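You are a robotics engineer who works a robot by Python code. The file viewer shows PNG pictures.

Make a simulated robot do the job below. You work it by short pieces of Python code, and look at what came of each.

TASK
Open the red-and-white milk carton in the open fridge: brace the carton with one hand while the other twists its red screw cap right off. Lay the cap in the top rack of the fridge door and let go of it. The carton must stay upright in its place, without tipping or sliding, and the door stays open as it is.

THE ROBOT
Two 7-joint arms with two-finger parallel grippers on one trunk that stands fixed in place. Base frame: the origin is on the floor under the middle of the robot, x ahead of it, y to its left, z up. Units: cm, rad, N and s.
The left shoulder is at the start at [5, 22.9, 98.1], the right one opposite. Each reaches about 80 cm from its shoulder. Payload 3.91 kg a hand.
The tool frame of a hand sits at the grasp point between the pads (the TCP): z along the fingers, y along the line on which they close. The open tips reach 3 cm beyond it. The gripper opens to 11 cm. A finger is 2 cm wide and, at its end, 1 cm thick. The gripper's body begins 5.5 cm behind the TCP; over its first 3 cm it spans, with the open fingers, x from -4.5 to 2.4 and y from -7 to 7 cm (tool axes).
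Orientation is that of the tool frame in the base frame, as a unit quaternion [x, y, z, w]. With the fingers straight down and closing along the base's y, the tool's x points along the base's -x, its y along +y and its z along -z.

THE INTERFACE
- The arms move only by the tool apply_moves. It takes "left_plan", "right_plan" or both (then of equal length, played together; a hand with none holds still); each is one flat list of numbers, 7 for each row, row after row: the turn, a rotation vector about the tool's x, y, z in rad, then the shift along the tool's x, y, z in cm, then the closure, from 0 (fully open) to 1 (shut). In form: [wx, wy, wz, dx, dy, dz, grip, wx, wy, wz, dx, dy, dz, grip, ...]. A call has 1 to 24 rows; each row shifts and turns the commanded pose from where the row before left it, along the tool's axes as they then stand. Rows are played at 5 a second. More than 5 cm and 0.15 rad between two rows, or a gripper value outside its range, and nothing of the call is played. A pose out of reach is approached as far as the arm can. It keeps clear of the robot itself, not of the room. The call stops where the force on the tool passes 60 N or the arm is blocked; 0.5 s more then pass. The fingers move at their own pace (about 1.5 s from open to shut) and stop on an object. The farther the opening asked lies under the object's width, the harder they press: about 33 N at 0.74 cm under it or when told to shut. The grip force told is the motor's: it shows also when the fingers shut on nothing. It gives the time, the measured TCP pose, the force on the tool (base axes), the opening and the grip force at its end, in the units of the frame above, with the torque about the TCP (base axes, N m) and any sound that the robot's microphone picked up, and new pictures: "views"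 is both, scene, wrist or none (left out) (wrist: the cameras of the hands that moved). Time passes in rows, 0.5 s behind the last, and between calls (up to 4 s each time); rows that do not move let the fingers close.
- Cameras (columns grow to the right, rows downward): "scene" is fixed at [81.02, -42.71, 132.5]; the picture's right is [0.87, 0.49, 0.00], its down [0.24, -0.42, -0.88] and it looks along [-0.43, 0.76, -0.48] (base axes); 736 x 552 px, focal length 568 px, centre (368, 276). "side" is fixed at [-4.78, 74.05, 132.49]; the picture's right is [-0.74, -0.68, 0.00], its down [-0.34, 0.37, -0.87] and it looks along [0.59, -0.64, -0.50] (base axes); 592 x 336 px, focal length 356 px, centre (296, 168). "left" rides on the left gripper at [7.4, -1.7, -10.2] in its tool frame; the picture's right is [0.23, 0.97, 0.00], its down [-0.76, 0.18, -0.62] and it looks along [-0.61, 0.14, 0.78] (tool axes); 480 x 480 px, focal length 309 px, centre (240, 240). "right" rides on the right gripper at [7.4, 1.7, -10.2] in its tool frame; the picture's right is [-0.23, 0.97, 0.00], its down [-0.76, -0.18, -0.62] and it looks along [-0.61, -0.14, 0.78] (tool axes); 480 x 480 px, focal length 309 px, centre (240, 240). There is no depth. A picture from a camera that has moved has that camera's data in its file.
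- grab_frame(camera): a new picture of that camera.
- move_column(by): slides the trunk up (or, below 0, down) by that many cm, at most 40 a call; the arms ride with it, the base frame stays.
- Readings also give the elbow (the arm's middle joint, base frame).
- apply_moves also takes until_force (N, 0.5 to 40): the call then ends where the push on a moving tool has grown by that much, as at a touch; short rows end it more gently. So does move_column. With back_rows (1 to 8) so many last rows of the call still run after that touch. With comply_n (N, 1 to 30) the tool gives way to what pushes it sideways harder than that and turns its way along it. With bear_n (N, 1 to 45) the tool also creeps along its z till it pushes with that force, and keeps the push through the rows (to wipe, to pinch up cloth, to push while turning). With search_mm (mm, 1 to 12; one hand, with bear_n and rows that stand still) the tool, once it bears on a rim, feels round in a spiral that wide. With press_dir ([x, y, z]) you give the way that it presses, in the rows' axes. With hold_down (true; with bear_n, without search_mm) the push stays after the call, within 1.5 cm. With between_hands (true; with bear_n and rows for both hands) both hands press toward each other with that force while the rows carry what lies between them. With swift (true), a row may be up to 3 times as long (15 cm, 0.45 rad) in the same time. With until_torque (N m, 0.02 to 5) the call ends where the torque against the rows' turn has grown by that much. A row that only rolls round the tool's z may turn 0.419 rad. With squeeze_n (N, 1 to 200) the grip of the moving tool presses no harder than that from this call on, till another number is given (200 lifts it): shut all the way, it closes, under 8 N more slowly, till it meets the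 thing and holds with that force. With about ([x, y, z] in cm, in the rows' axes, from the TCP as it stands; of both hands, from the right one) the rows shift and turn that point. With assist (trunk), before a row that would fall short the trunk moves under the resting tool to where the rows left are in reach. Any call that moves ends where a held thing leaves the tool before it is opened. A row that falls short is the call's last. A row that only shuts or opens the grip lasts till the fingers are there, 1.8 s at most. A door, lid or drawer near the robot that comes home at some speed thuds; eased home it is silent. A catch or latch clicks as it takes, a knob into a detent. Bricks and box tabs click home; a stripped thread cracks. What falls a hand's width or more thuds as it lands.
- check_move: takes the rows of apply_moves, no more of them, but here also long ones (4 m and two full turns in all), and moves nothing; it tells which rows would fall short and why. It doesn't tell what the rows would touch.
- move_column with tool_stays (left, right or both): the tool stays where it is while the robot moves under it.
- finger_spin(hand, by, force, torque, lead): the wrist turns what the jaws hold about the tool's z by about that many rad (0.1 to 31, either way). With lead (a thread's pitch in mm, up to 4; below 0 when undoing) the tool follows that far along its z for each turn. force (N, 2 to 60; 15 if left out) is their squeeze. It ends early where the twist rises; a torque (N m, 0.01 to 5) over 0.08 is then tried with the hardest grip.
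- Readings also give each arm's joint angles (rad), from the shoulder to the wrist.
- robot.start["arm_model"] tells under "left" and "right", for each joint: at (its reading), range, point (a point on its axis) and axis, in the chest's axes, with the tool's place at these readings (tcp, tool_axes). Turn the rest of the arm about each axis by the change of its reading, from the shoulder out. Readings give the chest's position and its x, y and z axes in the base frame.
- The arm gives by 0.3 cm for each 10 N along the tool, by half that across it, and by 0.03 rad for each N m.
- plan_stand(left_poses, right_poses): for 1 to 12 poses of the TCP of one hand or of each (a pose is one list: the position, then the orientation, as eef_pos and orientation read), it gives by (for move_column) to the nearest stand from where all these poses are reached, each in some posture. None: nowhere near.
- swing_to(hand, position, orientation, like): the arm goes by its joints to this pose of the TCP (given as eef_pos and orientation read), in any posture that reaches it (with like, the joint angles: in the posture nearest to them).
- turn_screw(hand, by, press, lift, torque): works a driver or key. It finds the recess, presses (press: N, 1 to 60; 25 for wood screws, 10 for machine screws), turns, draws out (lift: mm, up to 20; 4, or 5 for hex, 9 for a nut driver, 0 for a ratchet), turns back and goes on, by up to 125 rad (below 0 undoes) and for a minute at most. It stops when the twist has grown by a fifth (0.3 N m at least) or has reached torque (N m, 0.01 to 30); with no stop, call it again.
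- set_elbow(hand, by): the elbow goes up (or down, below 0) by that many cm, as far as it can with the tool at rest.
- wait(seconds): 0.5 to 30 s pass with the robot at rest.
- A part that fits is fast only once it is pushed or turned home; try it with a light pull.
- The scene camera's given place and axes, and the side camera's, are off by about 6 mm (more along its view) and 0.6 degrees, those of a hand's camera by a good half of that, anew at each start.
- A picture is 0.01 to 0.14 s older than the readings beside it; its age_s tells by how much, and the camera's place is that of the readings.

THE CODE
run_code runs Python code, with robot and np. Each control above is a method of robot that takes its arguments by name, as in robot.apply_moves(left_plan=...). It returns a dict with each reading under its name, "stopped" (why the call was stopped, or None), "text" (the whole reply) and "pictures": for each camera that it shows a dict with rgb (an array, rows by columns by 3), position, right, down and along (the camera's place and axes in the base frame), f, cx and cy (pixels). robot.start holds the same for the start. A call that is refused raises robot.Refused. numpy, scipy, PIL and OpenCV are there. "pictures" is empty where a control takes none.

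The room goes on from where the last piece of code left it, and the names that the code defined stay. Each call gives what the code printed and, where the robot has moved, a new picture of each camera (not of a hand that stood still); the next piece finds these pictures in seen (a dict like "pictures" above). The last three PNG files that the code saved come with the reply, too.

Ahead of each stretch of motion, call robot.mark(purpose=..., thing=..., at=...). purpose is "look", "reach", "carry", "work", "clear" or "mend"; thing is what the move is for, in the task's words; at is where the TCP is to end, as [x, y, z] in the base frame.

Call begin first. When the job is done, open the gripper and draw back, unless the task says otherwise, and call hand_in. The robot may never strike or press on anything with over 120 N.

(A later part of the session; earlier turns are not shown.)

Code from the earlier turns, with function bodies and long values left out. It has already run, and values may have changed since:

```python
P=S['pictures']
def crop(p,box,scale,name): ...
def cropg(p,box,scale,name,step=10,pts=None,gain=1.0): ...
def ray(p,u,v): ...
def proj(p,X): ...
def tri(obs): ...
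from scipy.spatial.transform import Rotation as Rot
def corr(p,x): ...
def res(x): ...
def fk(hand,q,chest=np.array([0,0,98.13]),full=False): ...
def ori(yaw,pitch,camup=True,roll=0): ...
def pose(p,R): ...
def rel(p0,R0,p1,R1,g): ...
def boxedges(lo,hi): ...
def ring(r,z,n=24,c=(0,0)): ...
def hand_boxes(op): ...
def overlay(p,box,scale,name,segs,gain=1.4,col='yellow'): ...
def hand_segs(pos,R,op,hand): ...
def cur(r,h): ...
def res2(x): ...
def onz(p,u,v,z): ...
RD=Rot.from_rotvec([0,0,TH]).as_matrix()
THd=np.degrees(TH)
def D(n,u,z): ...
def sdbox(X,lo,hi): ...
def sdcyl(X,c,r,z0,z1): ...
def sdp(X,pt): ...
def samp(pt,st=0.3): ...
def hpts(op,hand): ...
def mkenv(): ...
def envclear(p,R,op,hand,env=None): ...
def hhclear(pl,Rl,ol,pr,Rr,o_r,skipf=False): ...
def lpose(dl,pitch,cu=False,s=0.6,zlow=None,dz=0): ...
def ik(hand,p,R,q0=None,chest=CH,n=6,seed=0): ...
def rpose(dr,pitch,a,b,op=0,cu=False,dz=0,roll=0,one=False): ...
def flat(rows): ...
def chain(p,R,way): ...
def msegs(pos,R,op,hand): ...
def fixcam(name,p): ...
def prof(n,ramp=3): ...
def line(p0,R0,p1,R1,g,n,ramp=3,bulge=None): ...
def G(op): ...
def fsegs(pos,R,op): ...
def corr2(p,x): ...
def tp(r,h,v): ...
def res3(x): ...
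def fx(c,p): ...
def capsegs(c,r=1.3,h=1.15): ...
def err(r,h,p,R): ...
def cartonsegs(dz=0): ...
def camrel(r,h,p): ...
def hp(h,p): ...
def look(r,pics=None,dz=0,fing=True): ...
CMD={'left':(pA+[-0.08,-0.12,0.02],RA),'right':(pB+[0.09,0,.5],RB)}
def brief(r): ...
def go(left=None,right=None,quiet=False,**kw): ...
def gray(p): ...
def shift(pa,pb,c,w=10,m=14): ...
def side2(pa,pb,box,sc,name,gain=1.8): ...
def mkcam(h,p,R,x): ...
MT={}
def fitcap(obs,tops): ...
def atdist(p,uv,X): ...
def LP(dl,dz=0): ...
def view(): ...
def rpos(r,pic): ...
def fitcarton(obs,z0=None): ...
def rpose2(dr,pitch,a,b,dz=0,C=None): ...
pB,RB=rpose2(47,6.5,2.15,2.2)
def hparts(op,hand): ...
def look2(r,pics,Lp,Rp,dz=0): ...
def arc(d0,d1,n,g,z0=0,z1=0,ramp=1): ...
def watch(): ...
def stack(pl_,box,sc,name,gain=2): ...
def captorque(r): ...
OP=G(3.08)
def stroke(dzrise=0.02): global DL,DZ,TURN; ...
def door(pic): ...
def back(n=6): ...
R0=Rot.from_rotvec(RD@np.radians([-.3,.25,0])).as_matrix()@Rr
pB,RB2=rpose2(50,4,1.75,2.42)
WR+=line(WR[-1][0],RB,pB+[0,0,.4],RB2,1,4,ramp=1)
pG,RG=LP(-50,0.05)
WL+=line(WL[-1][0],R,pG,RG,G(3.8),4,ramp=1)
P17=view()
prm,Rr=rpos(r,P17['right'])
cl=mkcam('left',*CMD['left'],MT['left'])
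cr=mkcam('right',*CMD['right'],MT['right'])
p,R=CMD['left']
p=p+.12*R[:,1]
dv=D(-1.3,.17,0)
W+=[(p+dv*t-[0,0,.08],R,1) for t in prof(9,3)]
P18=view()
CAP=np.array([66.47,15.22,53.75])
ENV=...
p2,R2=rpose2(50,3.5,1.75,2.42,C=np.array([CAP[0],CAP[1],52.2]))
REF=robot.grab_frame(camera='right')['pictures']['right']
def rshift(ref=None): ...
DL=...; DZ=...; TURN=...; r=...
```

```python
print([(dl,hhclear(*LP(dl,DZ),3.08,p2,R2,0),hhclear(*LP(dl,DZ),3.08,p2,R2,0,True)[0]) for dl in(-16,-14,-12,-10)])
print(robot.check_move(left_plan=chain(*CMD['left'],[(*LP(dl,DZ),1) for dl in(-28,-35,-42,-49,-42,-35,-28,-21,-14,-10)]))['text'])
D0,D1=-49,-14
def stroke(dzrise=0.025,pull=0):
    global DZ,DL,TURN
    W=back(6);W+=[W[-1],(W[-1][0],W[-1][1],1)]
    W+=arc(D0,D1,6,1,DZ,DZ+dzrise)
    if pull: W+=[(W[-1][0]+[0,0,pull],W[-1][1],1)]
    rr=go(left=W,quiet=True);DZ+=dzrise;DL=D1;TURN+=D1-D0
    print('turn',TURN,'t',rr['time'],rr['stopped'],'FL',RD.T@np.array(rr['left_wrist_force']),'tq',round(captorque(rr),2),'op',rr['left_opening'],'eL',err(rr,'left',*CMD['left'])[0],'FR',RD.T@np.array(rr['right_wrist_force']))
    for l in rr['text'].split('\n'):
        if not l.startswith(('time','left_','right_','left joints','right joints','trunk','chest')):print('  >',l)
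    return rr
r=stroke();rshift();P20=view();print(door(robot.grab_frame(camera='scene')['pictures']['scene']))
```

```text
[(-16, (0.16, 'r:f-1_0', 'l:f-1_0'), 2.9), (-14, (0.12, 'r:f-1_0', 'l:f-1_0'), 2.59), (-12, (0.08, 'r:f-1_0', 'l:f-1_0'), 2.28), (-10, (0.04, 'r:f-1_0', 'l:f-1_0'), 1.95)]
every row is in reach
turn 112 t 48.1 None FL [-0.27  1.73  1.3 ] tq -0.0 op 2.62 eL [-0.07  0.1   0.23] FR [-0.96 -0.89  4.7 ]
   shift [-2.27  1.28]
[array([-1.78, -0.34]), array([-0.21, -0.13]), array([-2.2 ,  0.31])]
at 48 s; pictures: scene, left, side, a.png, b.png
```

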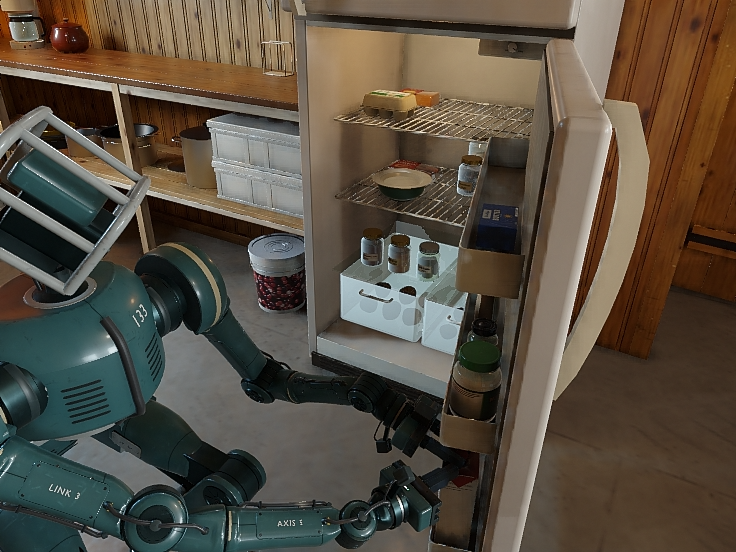

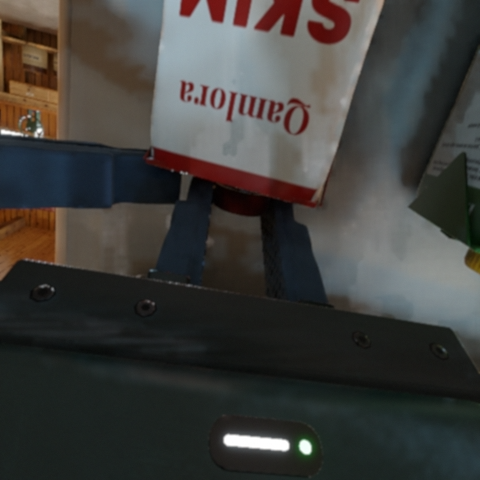

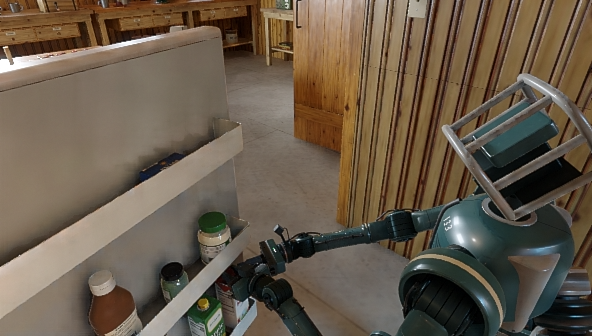

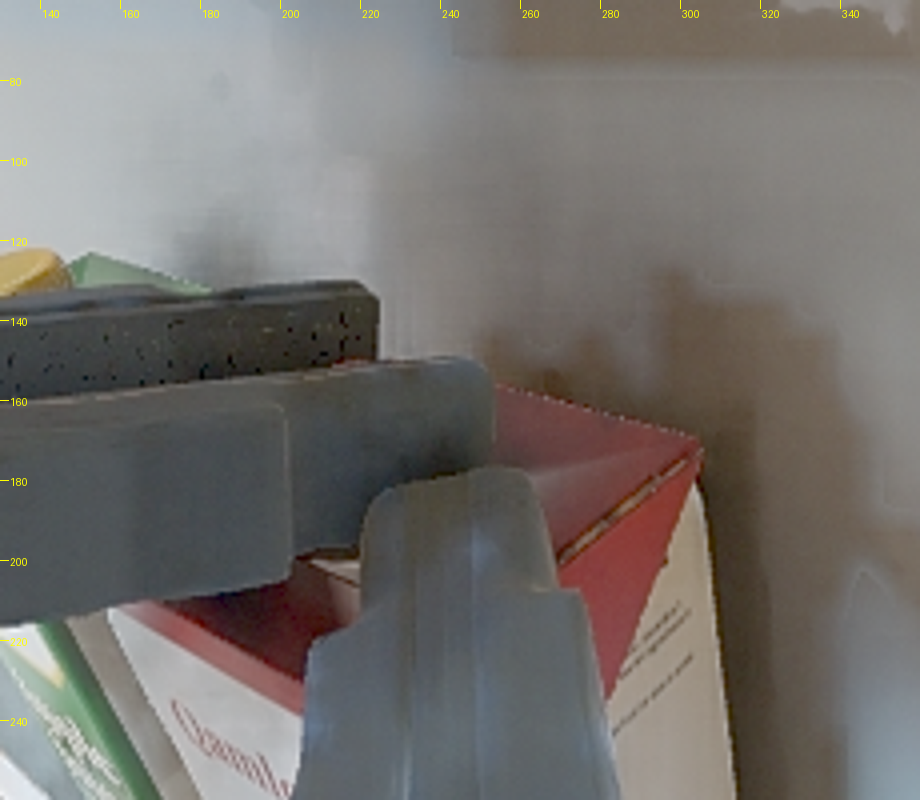

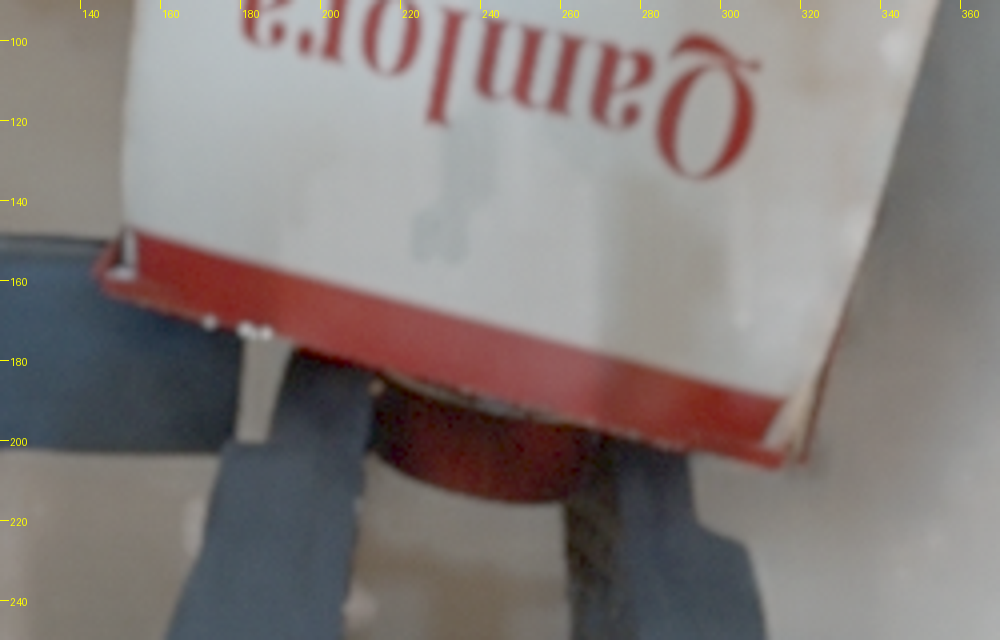

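```python
CAP=CAP+[0.06,0.06,0]
for k in range(3):
    r=stroke();_,s=rshift()
    if np.abs(s).max()>5 or r['stopped'] or r['right_wrist_force'][2]<2.5 or abs(r['left_opening']-2.62)>.12: break
P21=view();print(door(robot.grab_frame(camera='scene')['pictures']['scene']))
stack([P20['left'],P21['left']],(130,140,340,230),6,'b.png')
```

```text
turn 147 t 51.9 None FL [ 1.32 -1.28  0.3 ] tq 0.05 op 2.57 eL [-0.05  0.12  0.14] FR [ 0.91 -1.27  5.3 ]
   shift [-1.96  0.3 ]
turn 182 t 56.3 None FL [-0.79 -1.03 -1.4 ] tq -0.03 op 2.58 eL [-0.02  0.13  0.1 ] FR [-0.4  -1.14  5.2 ]
   shift [-1.23  0.36]
turn 217 t 61.4 None FL [ 0.34  1.67 -1.9 ] tq 0.01 op 2.59 eL [-0.14 -0.07  0.04] FR [ 0.15 -1.38  6.  ]
   shift [0.05 1.02]
[array([-0.29, -0.04]), array([ 0.32, -0.04]), array([-0.58, -0.41])]
at 61 s; pictures: scene, side, a.png, b.png
```

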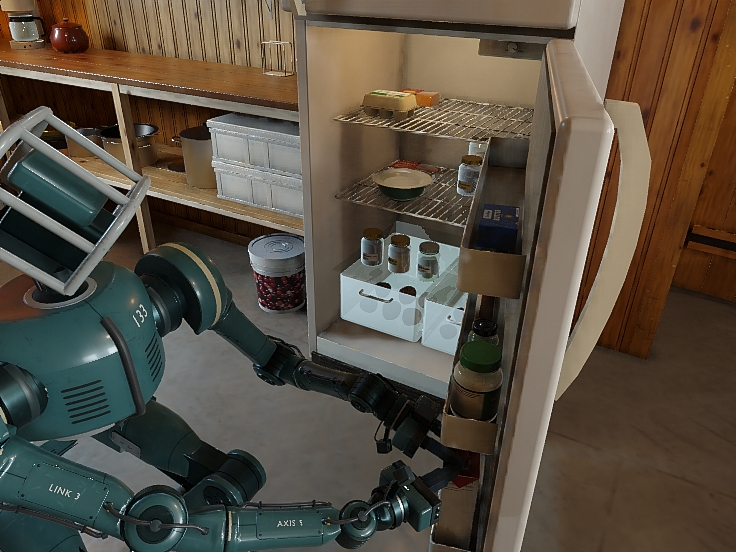

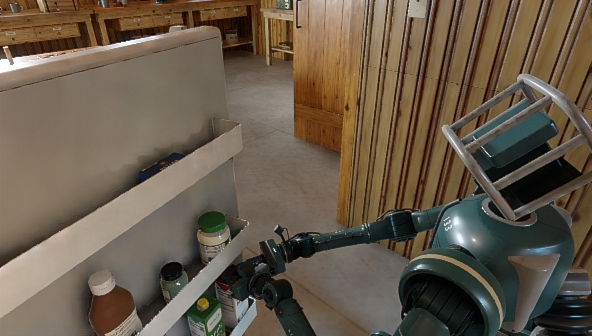

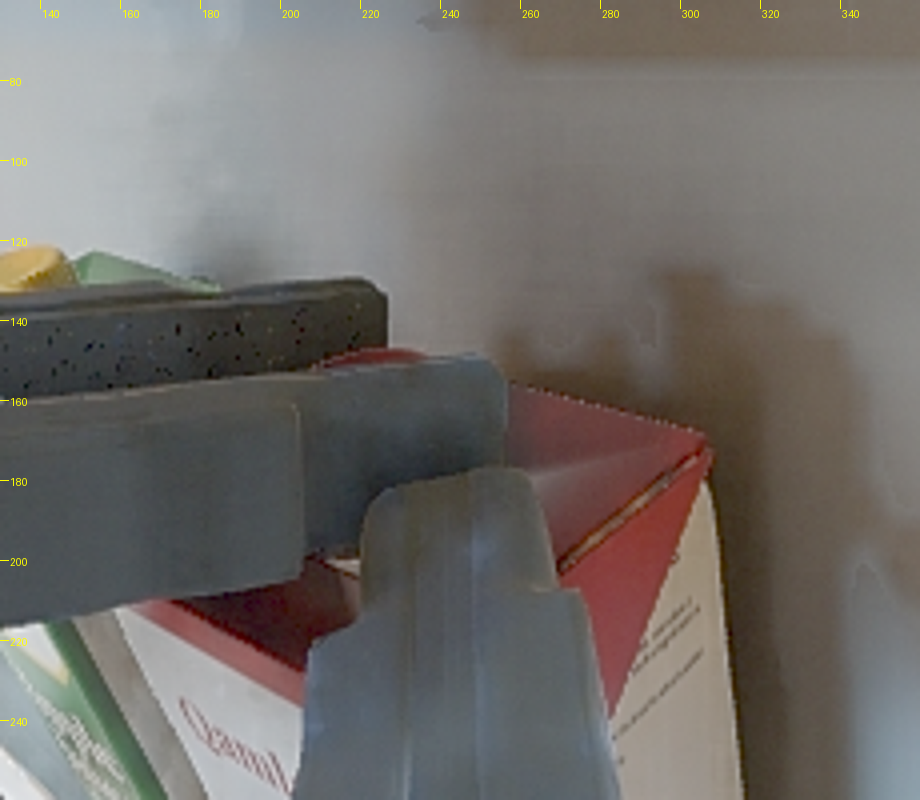

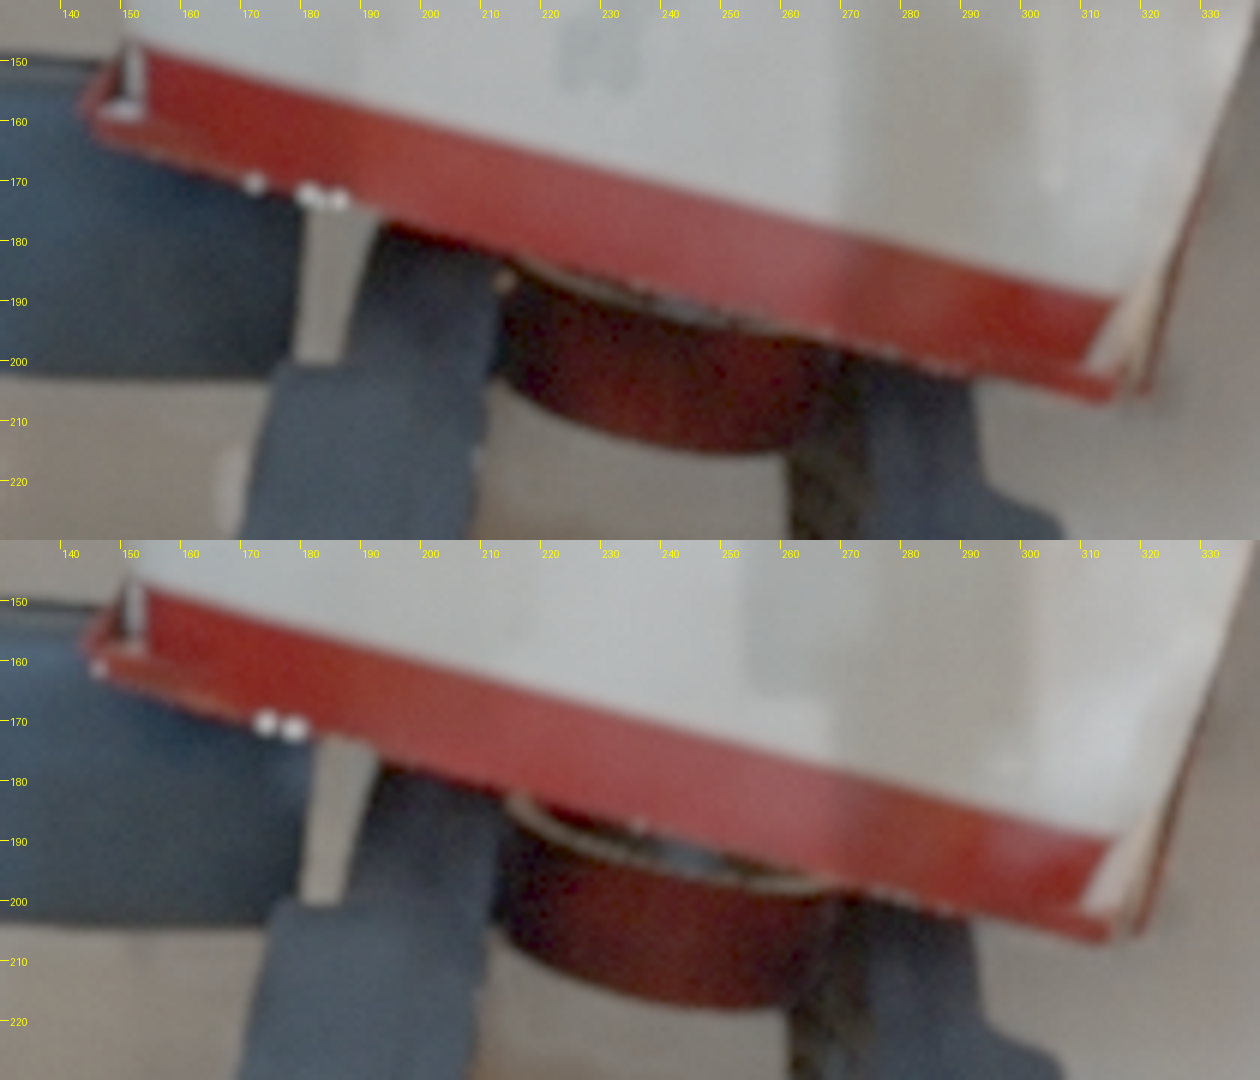

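```python
print(r['left_joint angles'],r['left_elbow'],[l for l in r['text'].split('\n') if 'allow' in l])
def capbottom():
    pic=robot.grab_frame(camera='left')['pictures']['left']
    a=shift(P21['left'],pic,(240,214),w=8,m=10);b=shift(P21['left'],pic,(296,122),w=12);print('   cap',a,'carton',b);return pic
for k in range(2):
    r=stroke(0.035,pull=0.0 if k==0 else 0.15);_,s=rshift();capbottom();print('  ',r['left_joint angles'],r['left_elbow'])
    if np.abs(s).max()>5 or r['stopped'] or r['right_wrist_force'][2]<2.5 or abs(r['left_opening']-2.62)>.12: break
P22=view()
stack([P21['left'],P22['left']],(130,140,340,230),6,'b.png')
```

```text
[0.202, 0.525, -0.155, 1.829, 0.15, -0.714, 0.422] [12.57, 38.03, 52.11] ["left joints allow a turn about the tool's z of: [5.236, -0.524]"]
turn 252 t 66.0 None FL [ 0.4   1.14 -0.8 ] tq -0.05 op 2.6 eL [0.02 0.09 0.23] FR [-0.17 -0.26  4.3 ]
   shift [-2.13  0.78]
   cap [1.22 0.93 0.99] carton [-0.6  -0.86  0.96]
   [0.194, 0.471, -0.101, 1.831, 0.183, -0.724, 0.33] [12.24, 36.79, 51.2]
turn 287 t 71.2 None FL [ 0.4  -0.83 -0.4 ] tq 0.01 op 2.6 eL [-0.08  0.06  0.07] FR [ 0.07 -0.53  5.1 ]
   shift [-2.17  0.36]
   cap [5.72 1.97 0.99] carton [ 0.16 -4.39  0.97]
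   [0.206, 0.543, -0.161, 1.829, 0.168, -0.71, 0.431] [12.3, 38.63, 52.43]
at 71 s; pictures: scene, side, a.png, b.png
```

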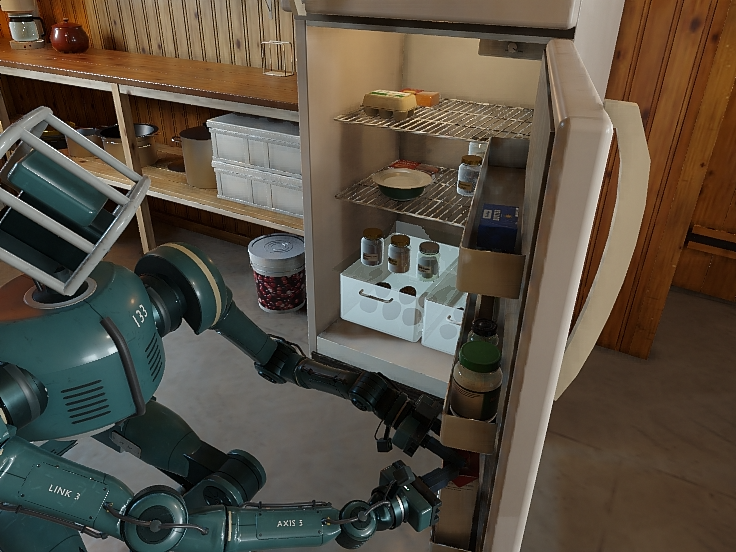

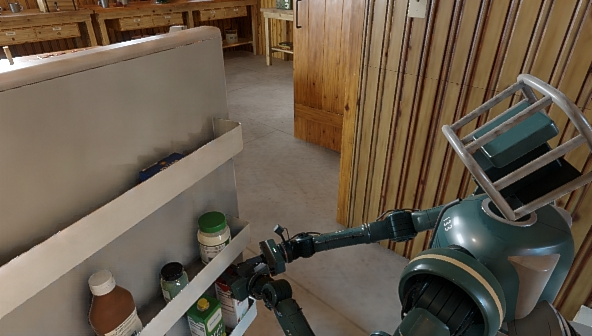

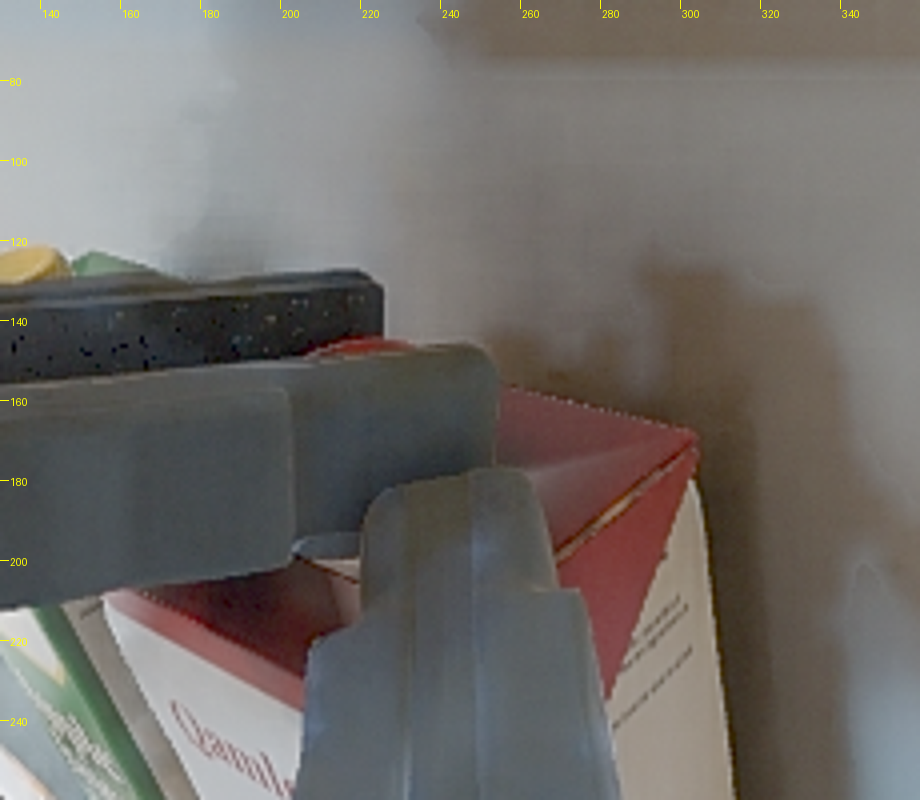

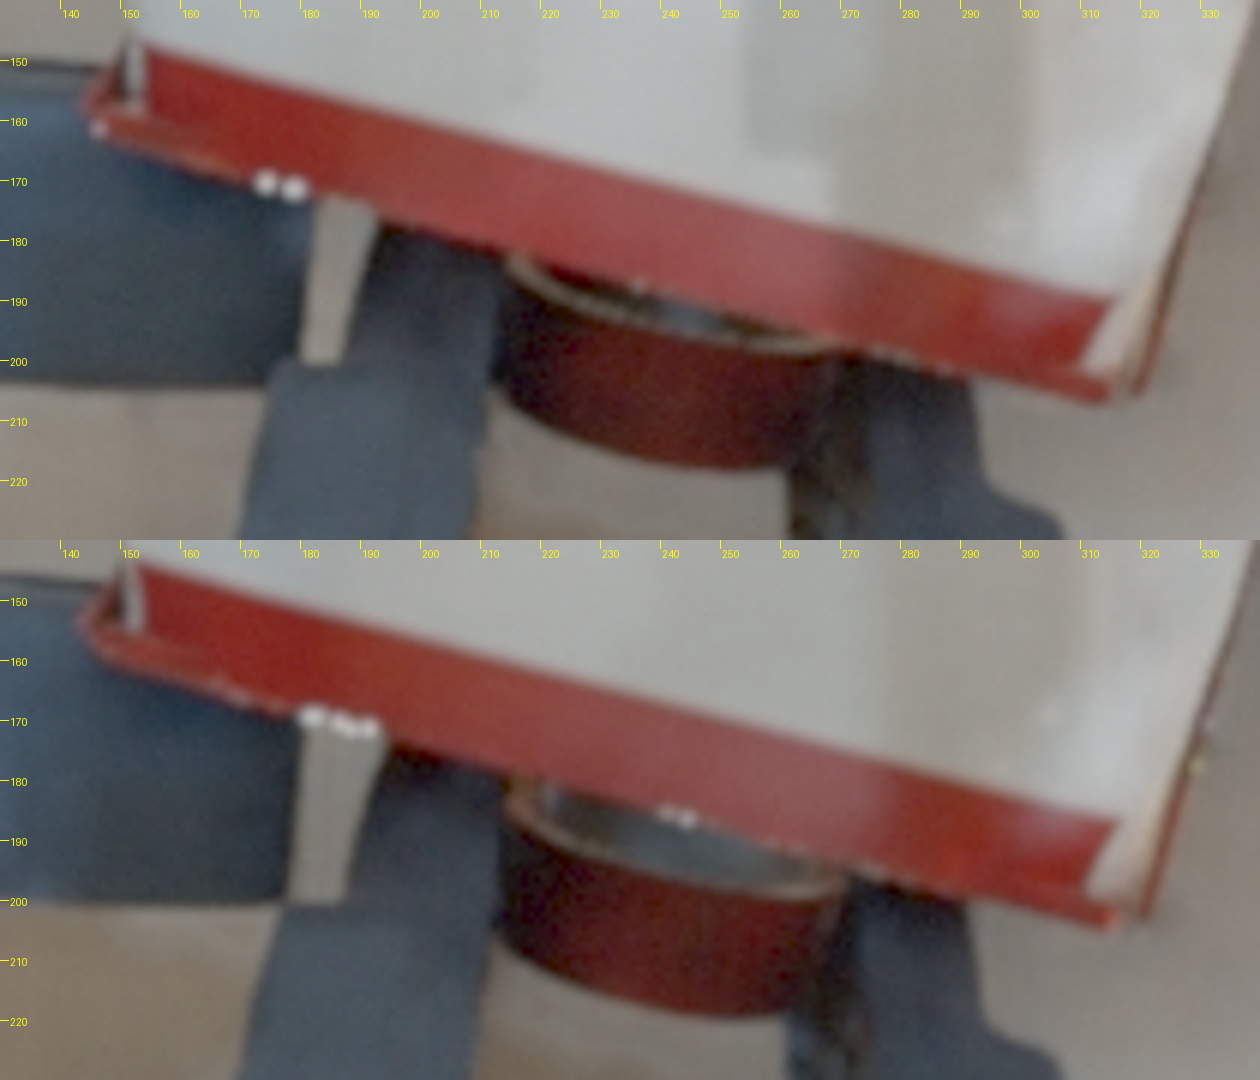

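```python
p,R=CMD['left'];print(envclear(p+[0,0,1.8],R,2.6,'left'))
robot.mark(purpose='work',thing='red screw cap',at=[float(x) for x in p+[0,0,1.7]])
r=go(left=[(p+[0,0,z],R,1) for z in(.1,.2,.32,.46,.64,.88,1.2,1.5,1.7)],until_force=4)
rshift();P23=view()
```

```text
(1.46, 'box', 'mid')
t 73.3 stop None
  left err [-0.09  0.15  0.18] [-0.18  0.02 -0.31] F [ 0.62 -0.78  0.2 ] T [ 0.01 -0.    0.05] op 2.6 33.1
  right err [-0.02  0.1   0.22] [ 0.33 -0.38  0.07] F [ 0.02 -0.73  4.8 ] T [ 0.14 -0.05 -0.01] op 0.0 23.4
   shift [-2.13  0.24]
at 73 s; pictures: scene, left, side, a.png, b.png
```

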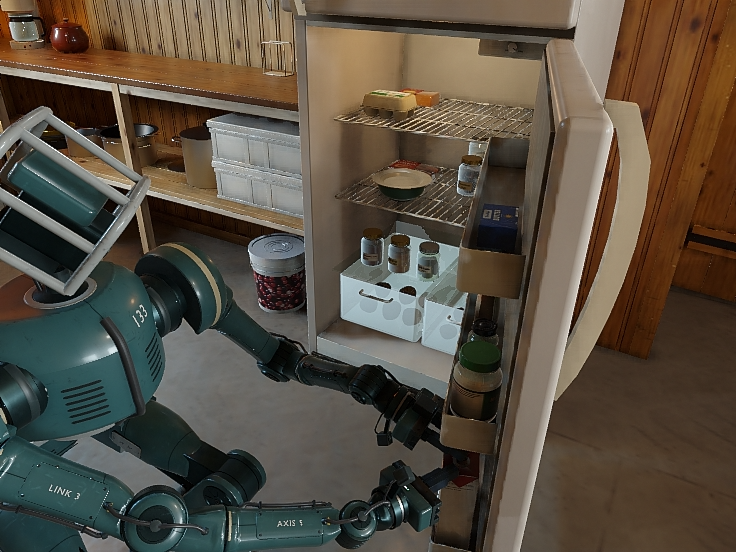

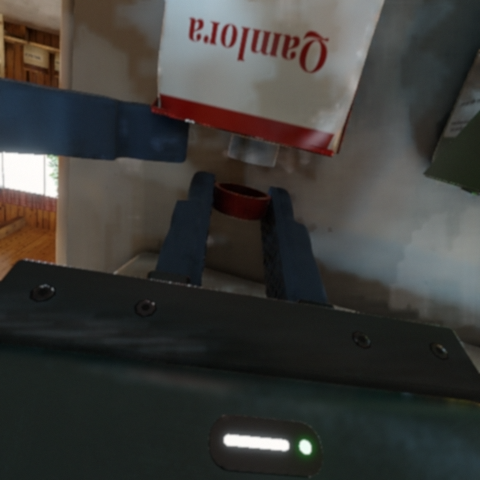

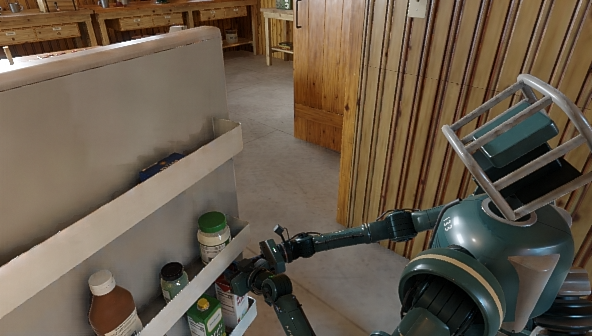

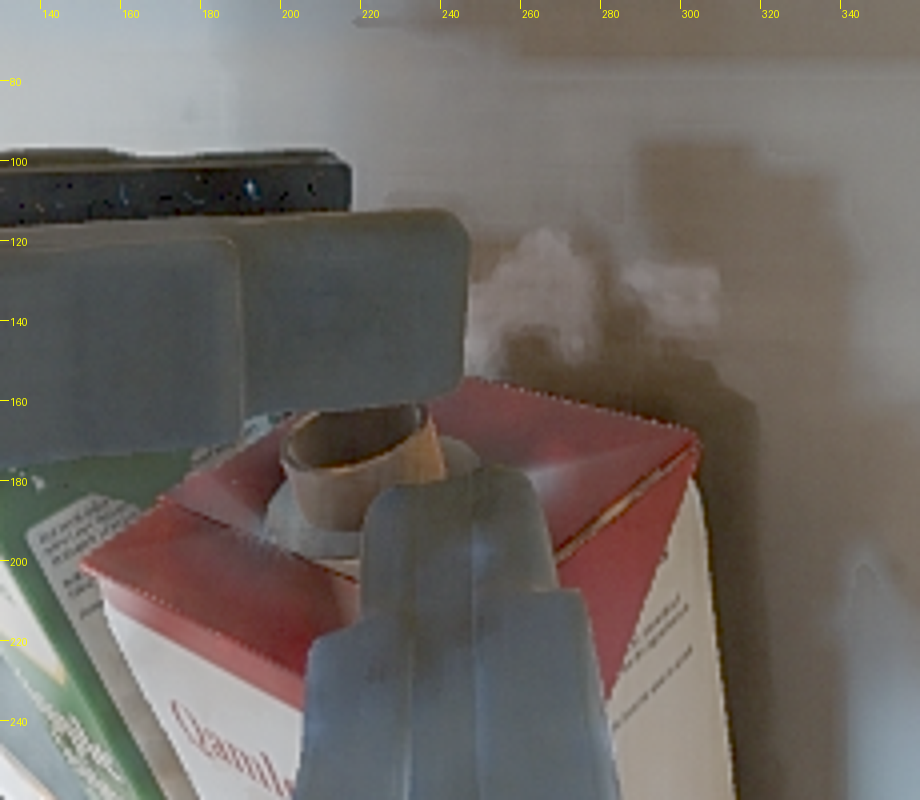

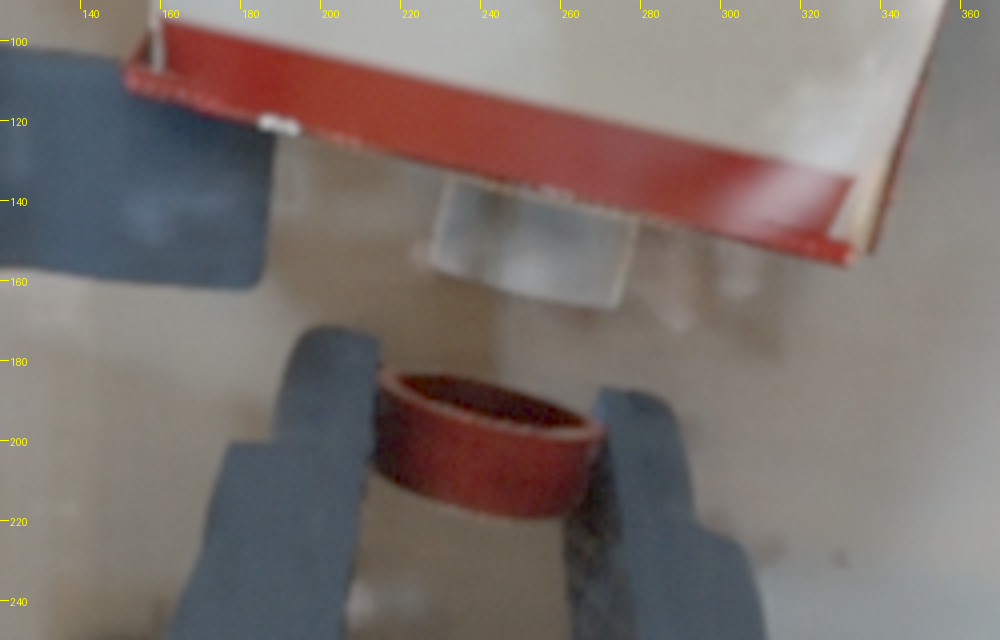

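```python
pl_,Rl_=CMD['left'];pr_,Rr_=CMD['right']
CT=np.array([-0.05,0,2.1])
def cpose(n,u,z,pit,dl=0):
    R=ori(THd+dl,pit,False);return D(n,u,z)-R@CT,R
pO,RO=cpose(56,17.5,58,22,-8)
WL=line(pl_,Rl_,pO,RO,1,13,ramp=4,bulge=[0,0,-.5])
hzr=D(np.cos(np.radians(48)),np.sin(np.radians(48)),0)
WR=[(pr_+[0,0,z],Rr_,1) for z in(.25,.6,1.0)]
WR+=[(p,R,1 if k<5 else 0) for k,(p,R,g) in enumerate(line(WR[-1][0],Rr_,pr_-20*hzr+[0,0,3],ori(THd+35,10,True),1,10))]
for a,b in zip(WL,WR): print(envclear(a[0],a[1],2.6,'left'),envclear(b[0],b[1],11*(1-b[2]),'right'),hhclear(a[0],a[1],2.6,b[0],b[1],11*(1-b[2]))[0],RD.T@(a[0]+a[1]@CT))
t=robot.check_move(left_plan=chain(*CMD['left'],WL),right_plan=chain(*CMD['right'],WR))['text'];print(t)
if t.startswith('every'):
    robot.mark(purpose='carry',thing='red screw cap',at=[float(x) for x in cpose(68,16.3,93.7,64)[0]])
    r=go(left=WL,right=WR)
    if r['stopped'] is None and abs(r['left_opening']-2.6)<.15:
        r=robot.move_column(by=20)
        for h in CMD: CMD[h]=(CMD[h][0]+[0,0,20],CMD[h][1])
        brief(r)
    pic=robot.grab_frame(camera='scene')['pictures']['scene'];print(door(pic));side2(P['scene'],pic,(420,440,495,552),8,'c.png')
```

```text
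(1.71, 'box', 'mid') (4.98, 'f1_0', 'wall') 0.82 [66.35 15.32 55.86]
(2.14, 'body', 'mid') (4.98, 'f1_0', 'wall') 0.43 [65.85 15.42 55.88]
(2.78, 'body', 'mid') (4.98, 'f1_0', 'wall') 0.29 [65.1  15.58 55.92]
(3.7, 'body', 'mid') (5.47, 'f1_0', 'wall') 1.0 [64.11 15.79 56.  ]
(4.01, 'f1_1', 'mid') (6.33, 'f1_0', 'mid') 2.4 [62.98 16.03 56.14]
(4.22, 'f1_1', 'mid') (6.31, 'f1_0', 'mid') 4.39 [61.86 16.26 56.32]
(4.43, 'f1_0', 'mid') (6.65, 'f-1_0', 'mid') 6.71 [60.74 16.5  56.55]
(4.58, 'f1_0', 'mid') (7.89, 'f-1_0', 'mid') 9.06 [59.62 16.74 56.82]
(4.79, 'f1_0', 'mid') (10.56, 'f-1_0', 'mid') 6.47 [58.5  16.97 57.14]
(5.18, 'f1_0', 'mid') (12.27, 'f-1_0', 'mid') 8.02 [57.5  17.18 57.45]
(5.56, 'f1_0', 'mid') (13.93, 'f-1_0', 'mid') 9.5 [56.75 17.34 57.72]
(5.86, 'f1_0', 'mid') (15.11, 'f-1_0', 'mid') 10.56 [56.25 17.45 57.9 ]
(6.03, 'f1_0', 'mid') (15.72, 'f-1_0', 'mid') 11.1 [56.  17.5 58. ]
every row is in reach
t 76.4 stop None
  left err [-0.05  0.28  0.05] [-0.26 -0.48 -0.35] F [-0.67  0.59  1.  ] T [-0.01 -0.01 -0.01] op 2.6 33.3
  right err [-0.02  0.1  -0.22] [-0.19 -0.35  0.07] F [ 0.66  0.14 -0.5 ] T [0.02 0.01 0.02] op 11.0 0.0
t 79.5 stop None
  left err [-0.01  0.33 -0.03] [-0.25 -0.42 -0.36] F [-0.69 -0.65  0.1 ] T [-0.03  0.01  0.03] op 2.6 34.0
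  right err [ 0.07 -0.01 -0.15] [-0.12 -0.25  0.17] F [-0.35 -0.53 -0.4 ] T [-0.02 -0.03  0.06] op 11.0 0.0
[array([-0.91, -0.18]), array([-0.83,  0.14]), array([-1.14,  0.26])]
at 80 s; pictures: scene, right, left, side, c.png
```

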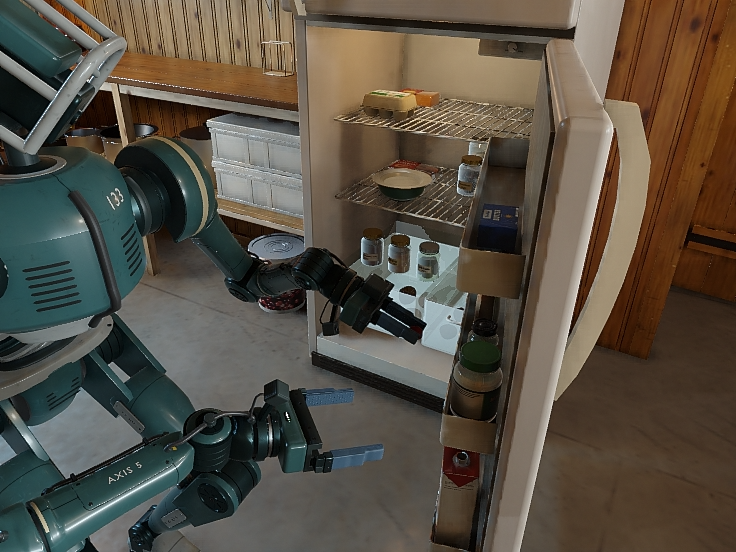

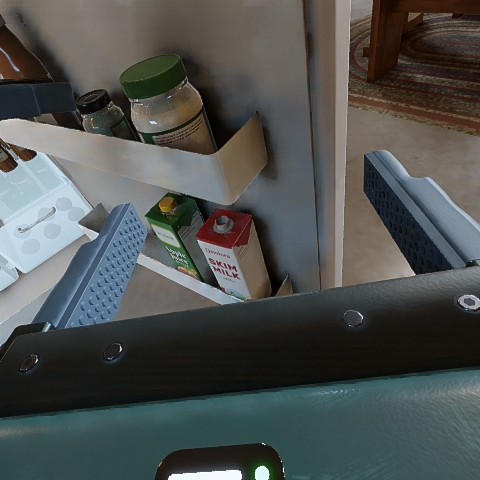

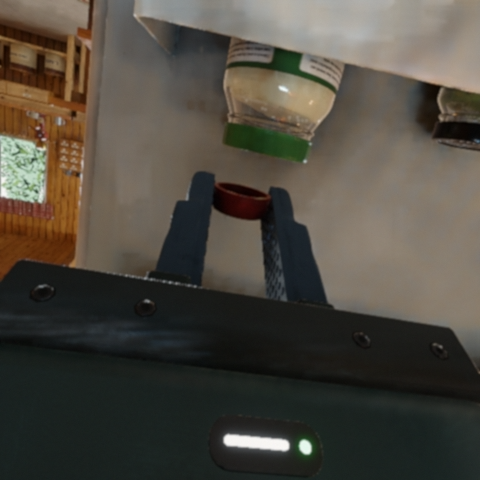

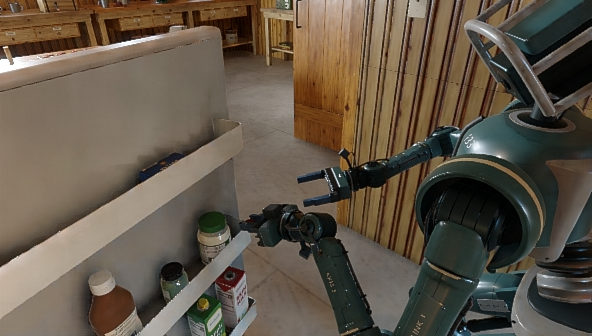

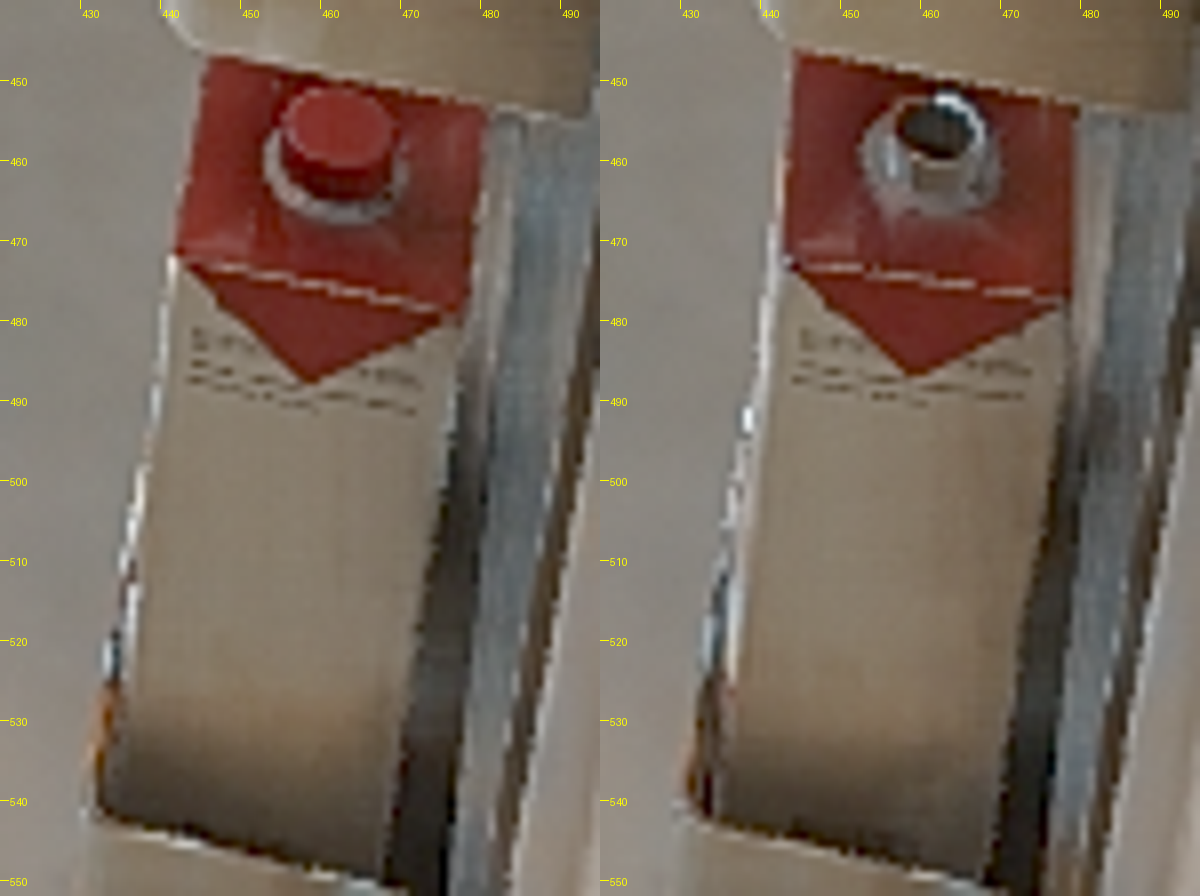

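```python
from scipy.interpolate import CubicSpline,PchipInterpolator
ENV.pop('top');ENV['wall']=('b',[71.1,3,20],[79,80,122])
ENV.update({'rim':('b',[62.3,8.8,91.9],[62.8,69,99]),'end':('b',[62.3,8.8,91.9],[71.2,9.4,99]),'butter':('b',[63.3,23.7,92],[70.1,33.3,96.4])})
K=np.array([[56,17.5,78,22,-8],[56.3,17.1,88,39,-5],[57.8,16.7,98,56,-2],[61,16.4,102.6,63,0],[65,16.3,102.6,66,0],[67.6,16.3,99,66,0],[67.9,16.3,95,66,0]])
def spline(K,n,g,ramp=4):
    s=np.r_[0,np.cumsum(np.linalg.norm(np.diff(K[:,:3],axis=0),axis=1))];f=CubicSpline(s/s[-1],K[:,:3],bc_type='natural');f2=PchipInterpolator(s/s[-1],K[:,3:])
    return [(*cpose(*f(t),*f2(min(t,1))),g) for t in prof(n,ramp)]
WL=spline(K,24,1)
for a in WL[8:]: print(RD.T@(a[0]+a[1]@CT),envclear(a[0],a[1],2.6,'left'))
for z in(93.7,93.4):print(envclear(*cpose(67.9,16.3,z,66),4,'left'))
print(min(hhclear(a[0],a[1],2.6,*CMD['right'],11)[0] for a in WL[::4]))
print(robot.check_move(left_plan=chain(*CMD['left'],WL))['text'])
```

```text
[56.52 16.98 91.43] (4.34, 'f1_0', 'rim')
[56.72 16.91 93.27] (4.13, 'f1_0', 'rim')
[57.04 16.84 95.11] (3.85, 'f1_0', 'rim')
[57.48 16.75 96.97] (3.43, 'f1_0', 'rim')
[58.1  16.65 98.84] (2.85, 'f1_0', 'rim')
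[ 58.95  16.55 100.61] (2.43, 'f1_0', 'rim')
[ 60.14  16.45 102.04] (2.8, 'f1_0', 'rim')
[ 61.79  16.37 102.89] (2.82, 'f-1_0', 'rim')
[ 63.72  16.32 103.  ] (2.76, 'f1_0', 'rim')
[ 65.49  16.3  102.31] (2.94, 'f1_0', 'rim')
[ 66.78  16.29 100.91] (3.09, 'f1_0', 'wall')
[67.56 16.3  99.14] (2.3, 'f1_0', 'wall')
[67.86 16.3  97.49] (2.01, 'f1_0', 'wall')
[67.91 16.3  96.24] (1.95, 'f1_0', 'wall')
[67.91 16.3  95.42] (1.96, 'f1_0', 'wall')
[67.9 16.3 95. ] (1.9, 'f1_2', 'rim')
(0.65, 'body', 'rim')
(0.35, 'body', 'rim')
11.16
every row is in reach
at 80 s; pictures: scene, side
```

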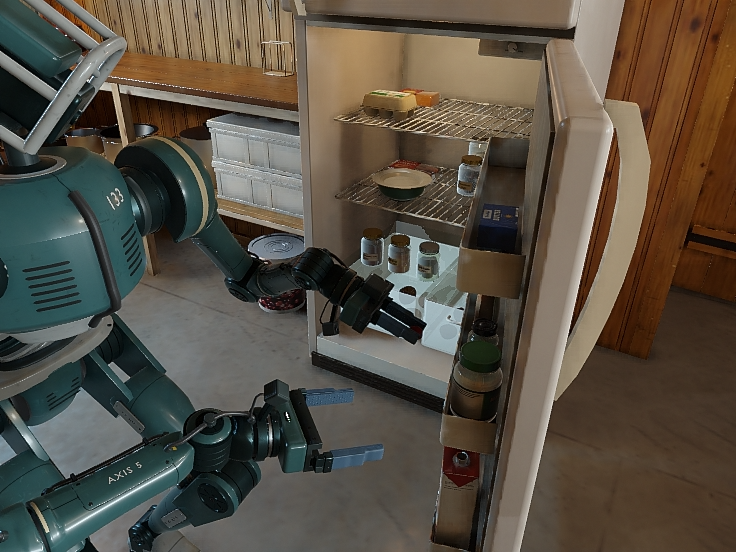

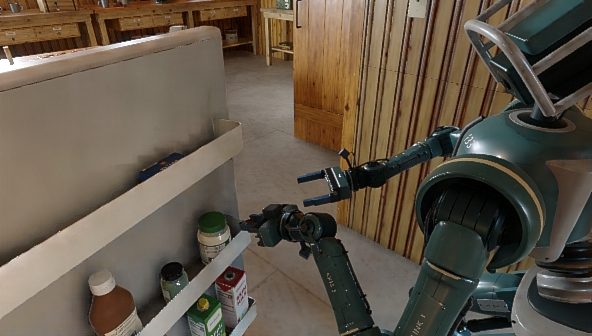

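```python
robot.mark(purpose='carry',thing='red screw cap',at=[float(x) for x in cpose(67.9,16.3,93.7,66)[0]])
r=go(left=WL)
if r['stopped'] is None and np.linalg.norm(r['left_wrist_force'])<2 and np.abs(err(r,'left',*CMD['left'])[0]).max()<.6:
    r=go(left=[(*cpose(67.9,16.3,z,66),1) for z in(94.7,94.4,94.2,94.05,93.9,93.75,93.6,93.45,93.3)],until_force=3)
    print(RD.T@tp(r,'left',CT))
pic=robot.grab_frame(camera='scene')['pictures']['scene'];print(door(pic));cropg(pic,(400,140,560,310),6,'a.png',gain=1.8)
cropg(robot.grab_frame(camera='side')['pictures']['side'],(150,60,280,190),7,'b.png',gain=1.6)
```

```text
t 84.7 stop None
  left err [-0.16  0.25  0.01] [-0.33 -0.28 -0.13] F [0.34 0.12 0.3 ] T [-0.02 -0.03  0.01] op 2.6 33.0
  right err [ 0.    0.   -0.07] [-0.18 -0.26  0.39] F [ 0.41 -0.42 -0.4 ] T [-0.01  0.    0.02] op 11.0 0.1
t 87.0 stop stopped in row 9 (left hand): the force on the tool changed by as much as was asked; the commanded pose now lies on the row's line, as far along as the tool got
  left err [0. 0. 0.] [0. 0. 0.] F [-0.19  0.46  0.5 ] T [ 0.04 -0.02  0.02] op 2.6 33.1
  right err [ 0.    0.   -0.08] [-0.18 -0.26  0.39] F [ 0.36 -0.2  -0.5 ] T [ 0.    0.   -0.01] op 11.0 0.0
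  > stopped in row 9 (left hand): the force on the tool changed by as much as was asked; the commanded pose now lies on the row's line, as far along as the tool got
[67.85 16.46 93.89]
[array([-0.93, -0.14]), array([-1.12,  0.15]), array([-1.23,  0.34])]
at 87 s; pictures: scene, left, side, a.png, b.png
```

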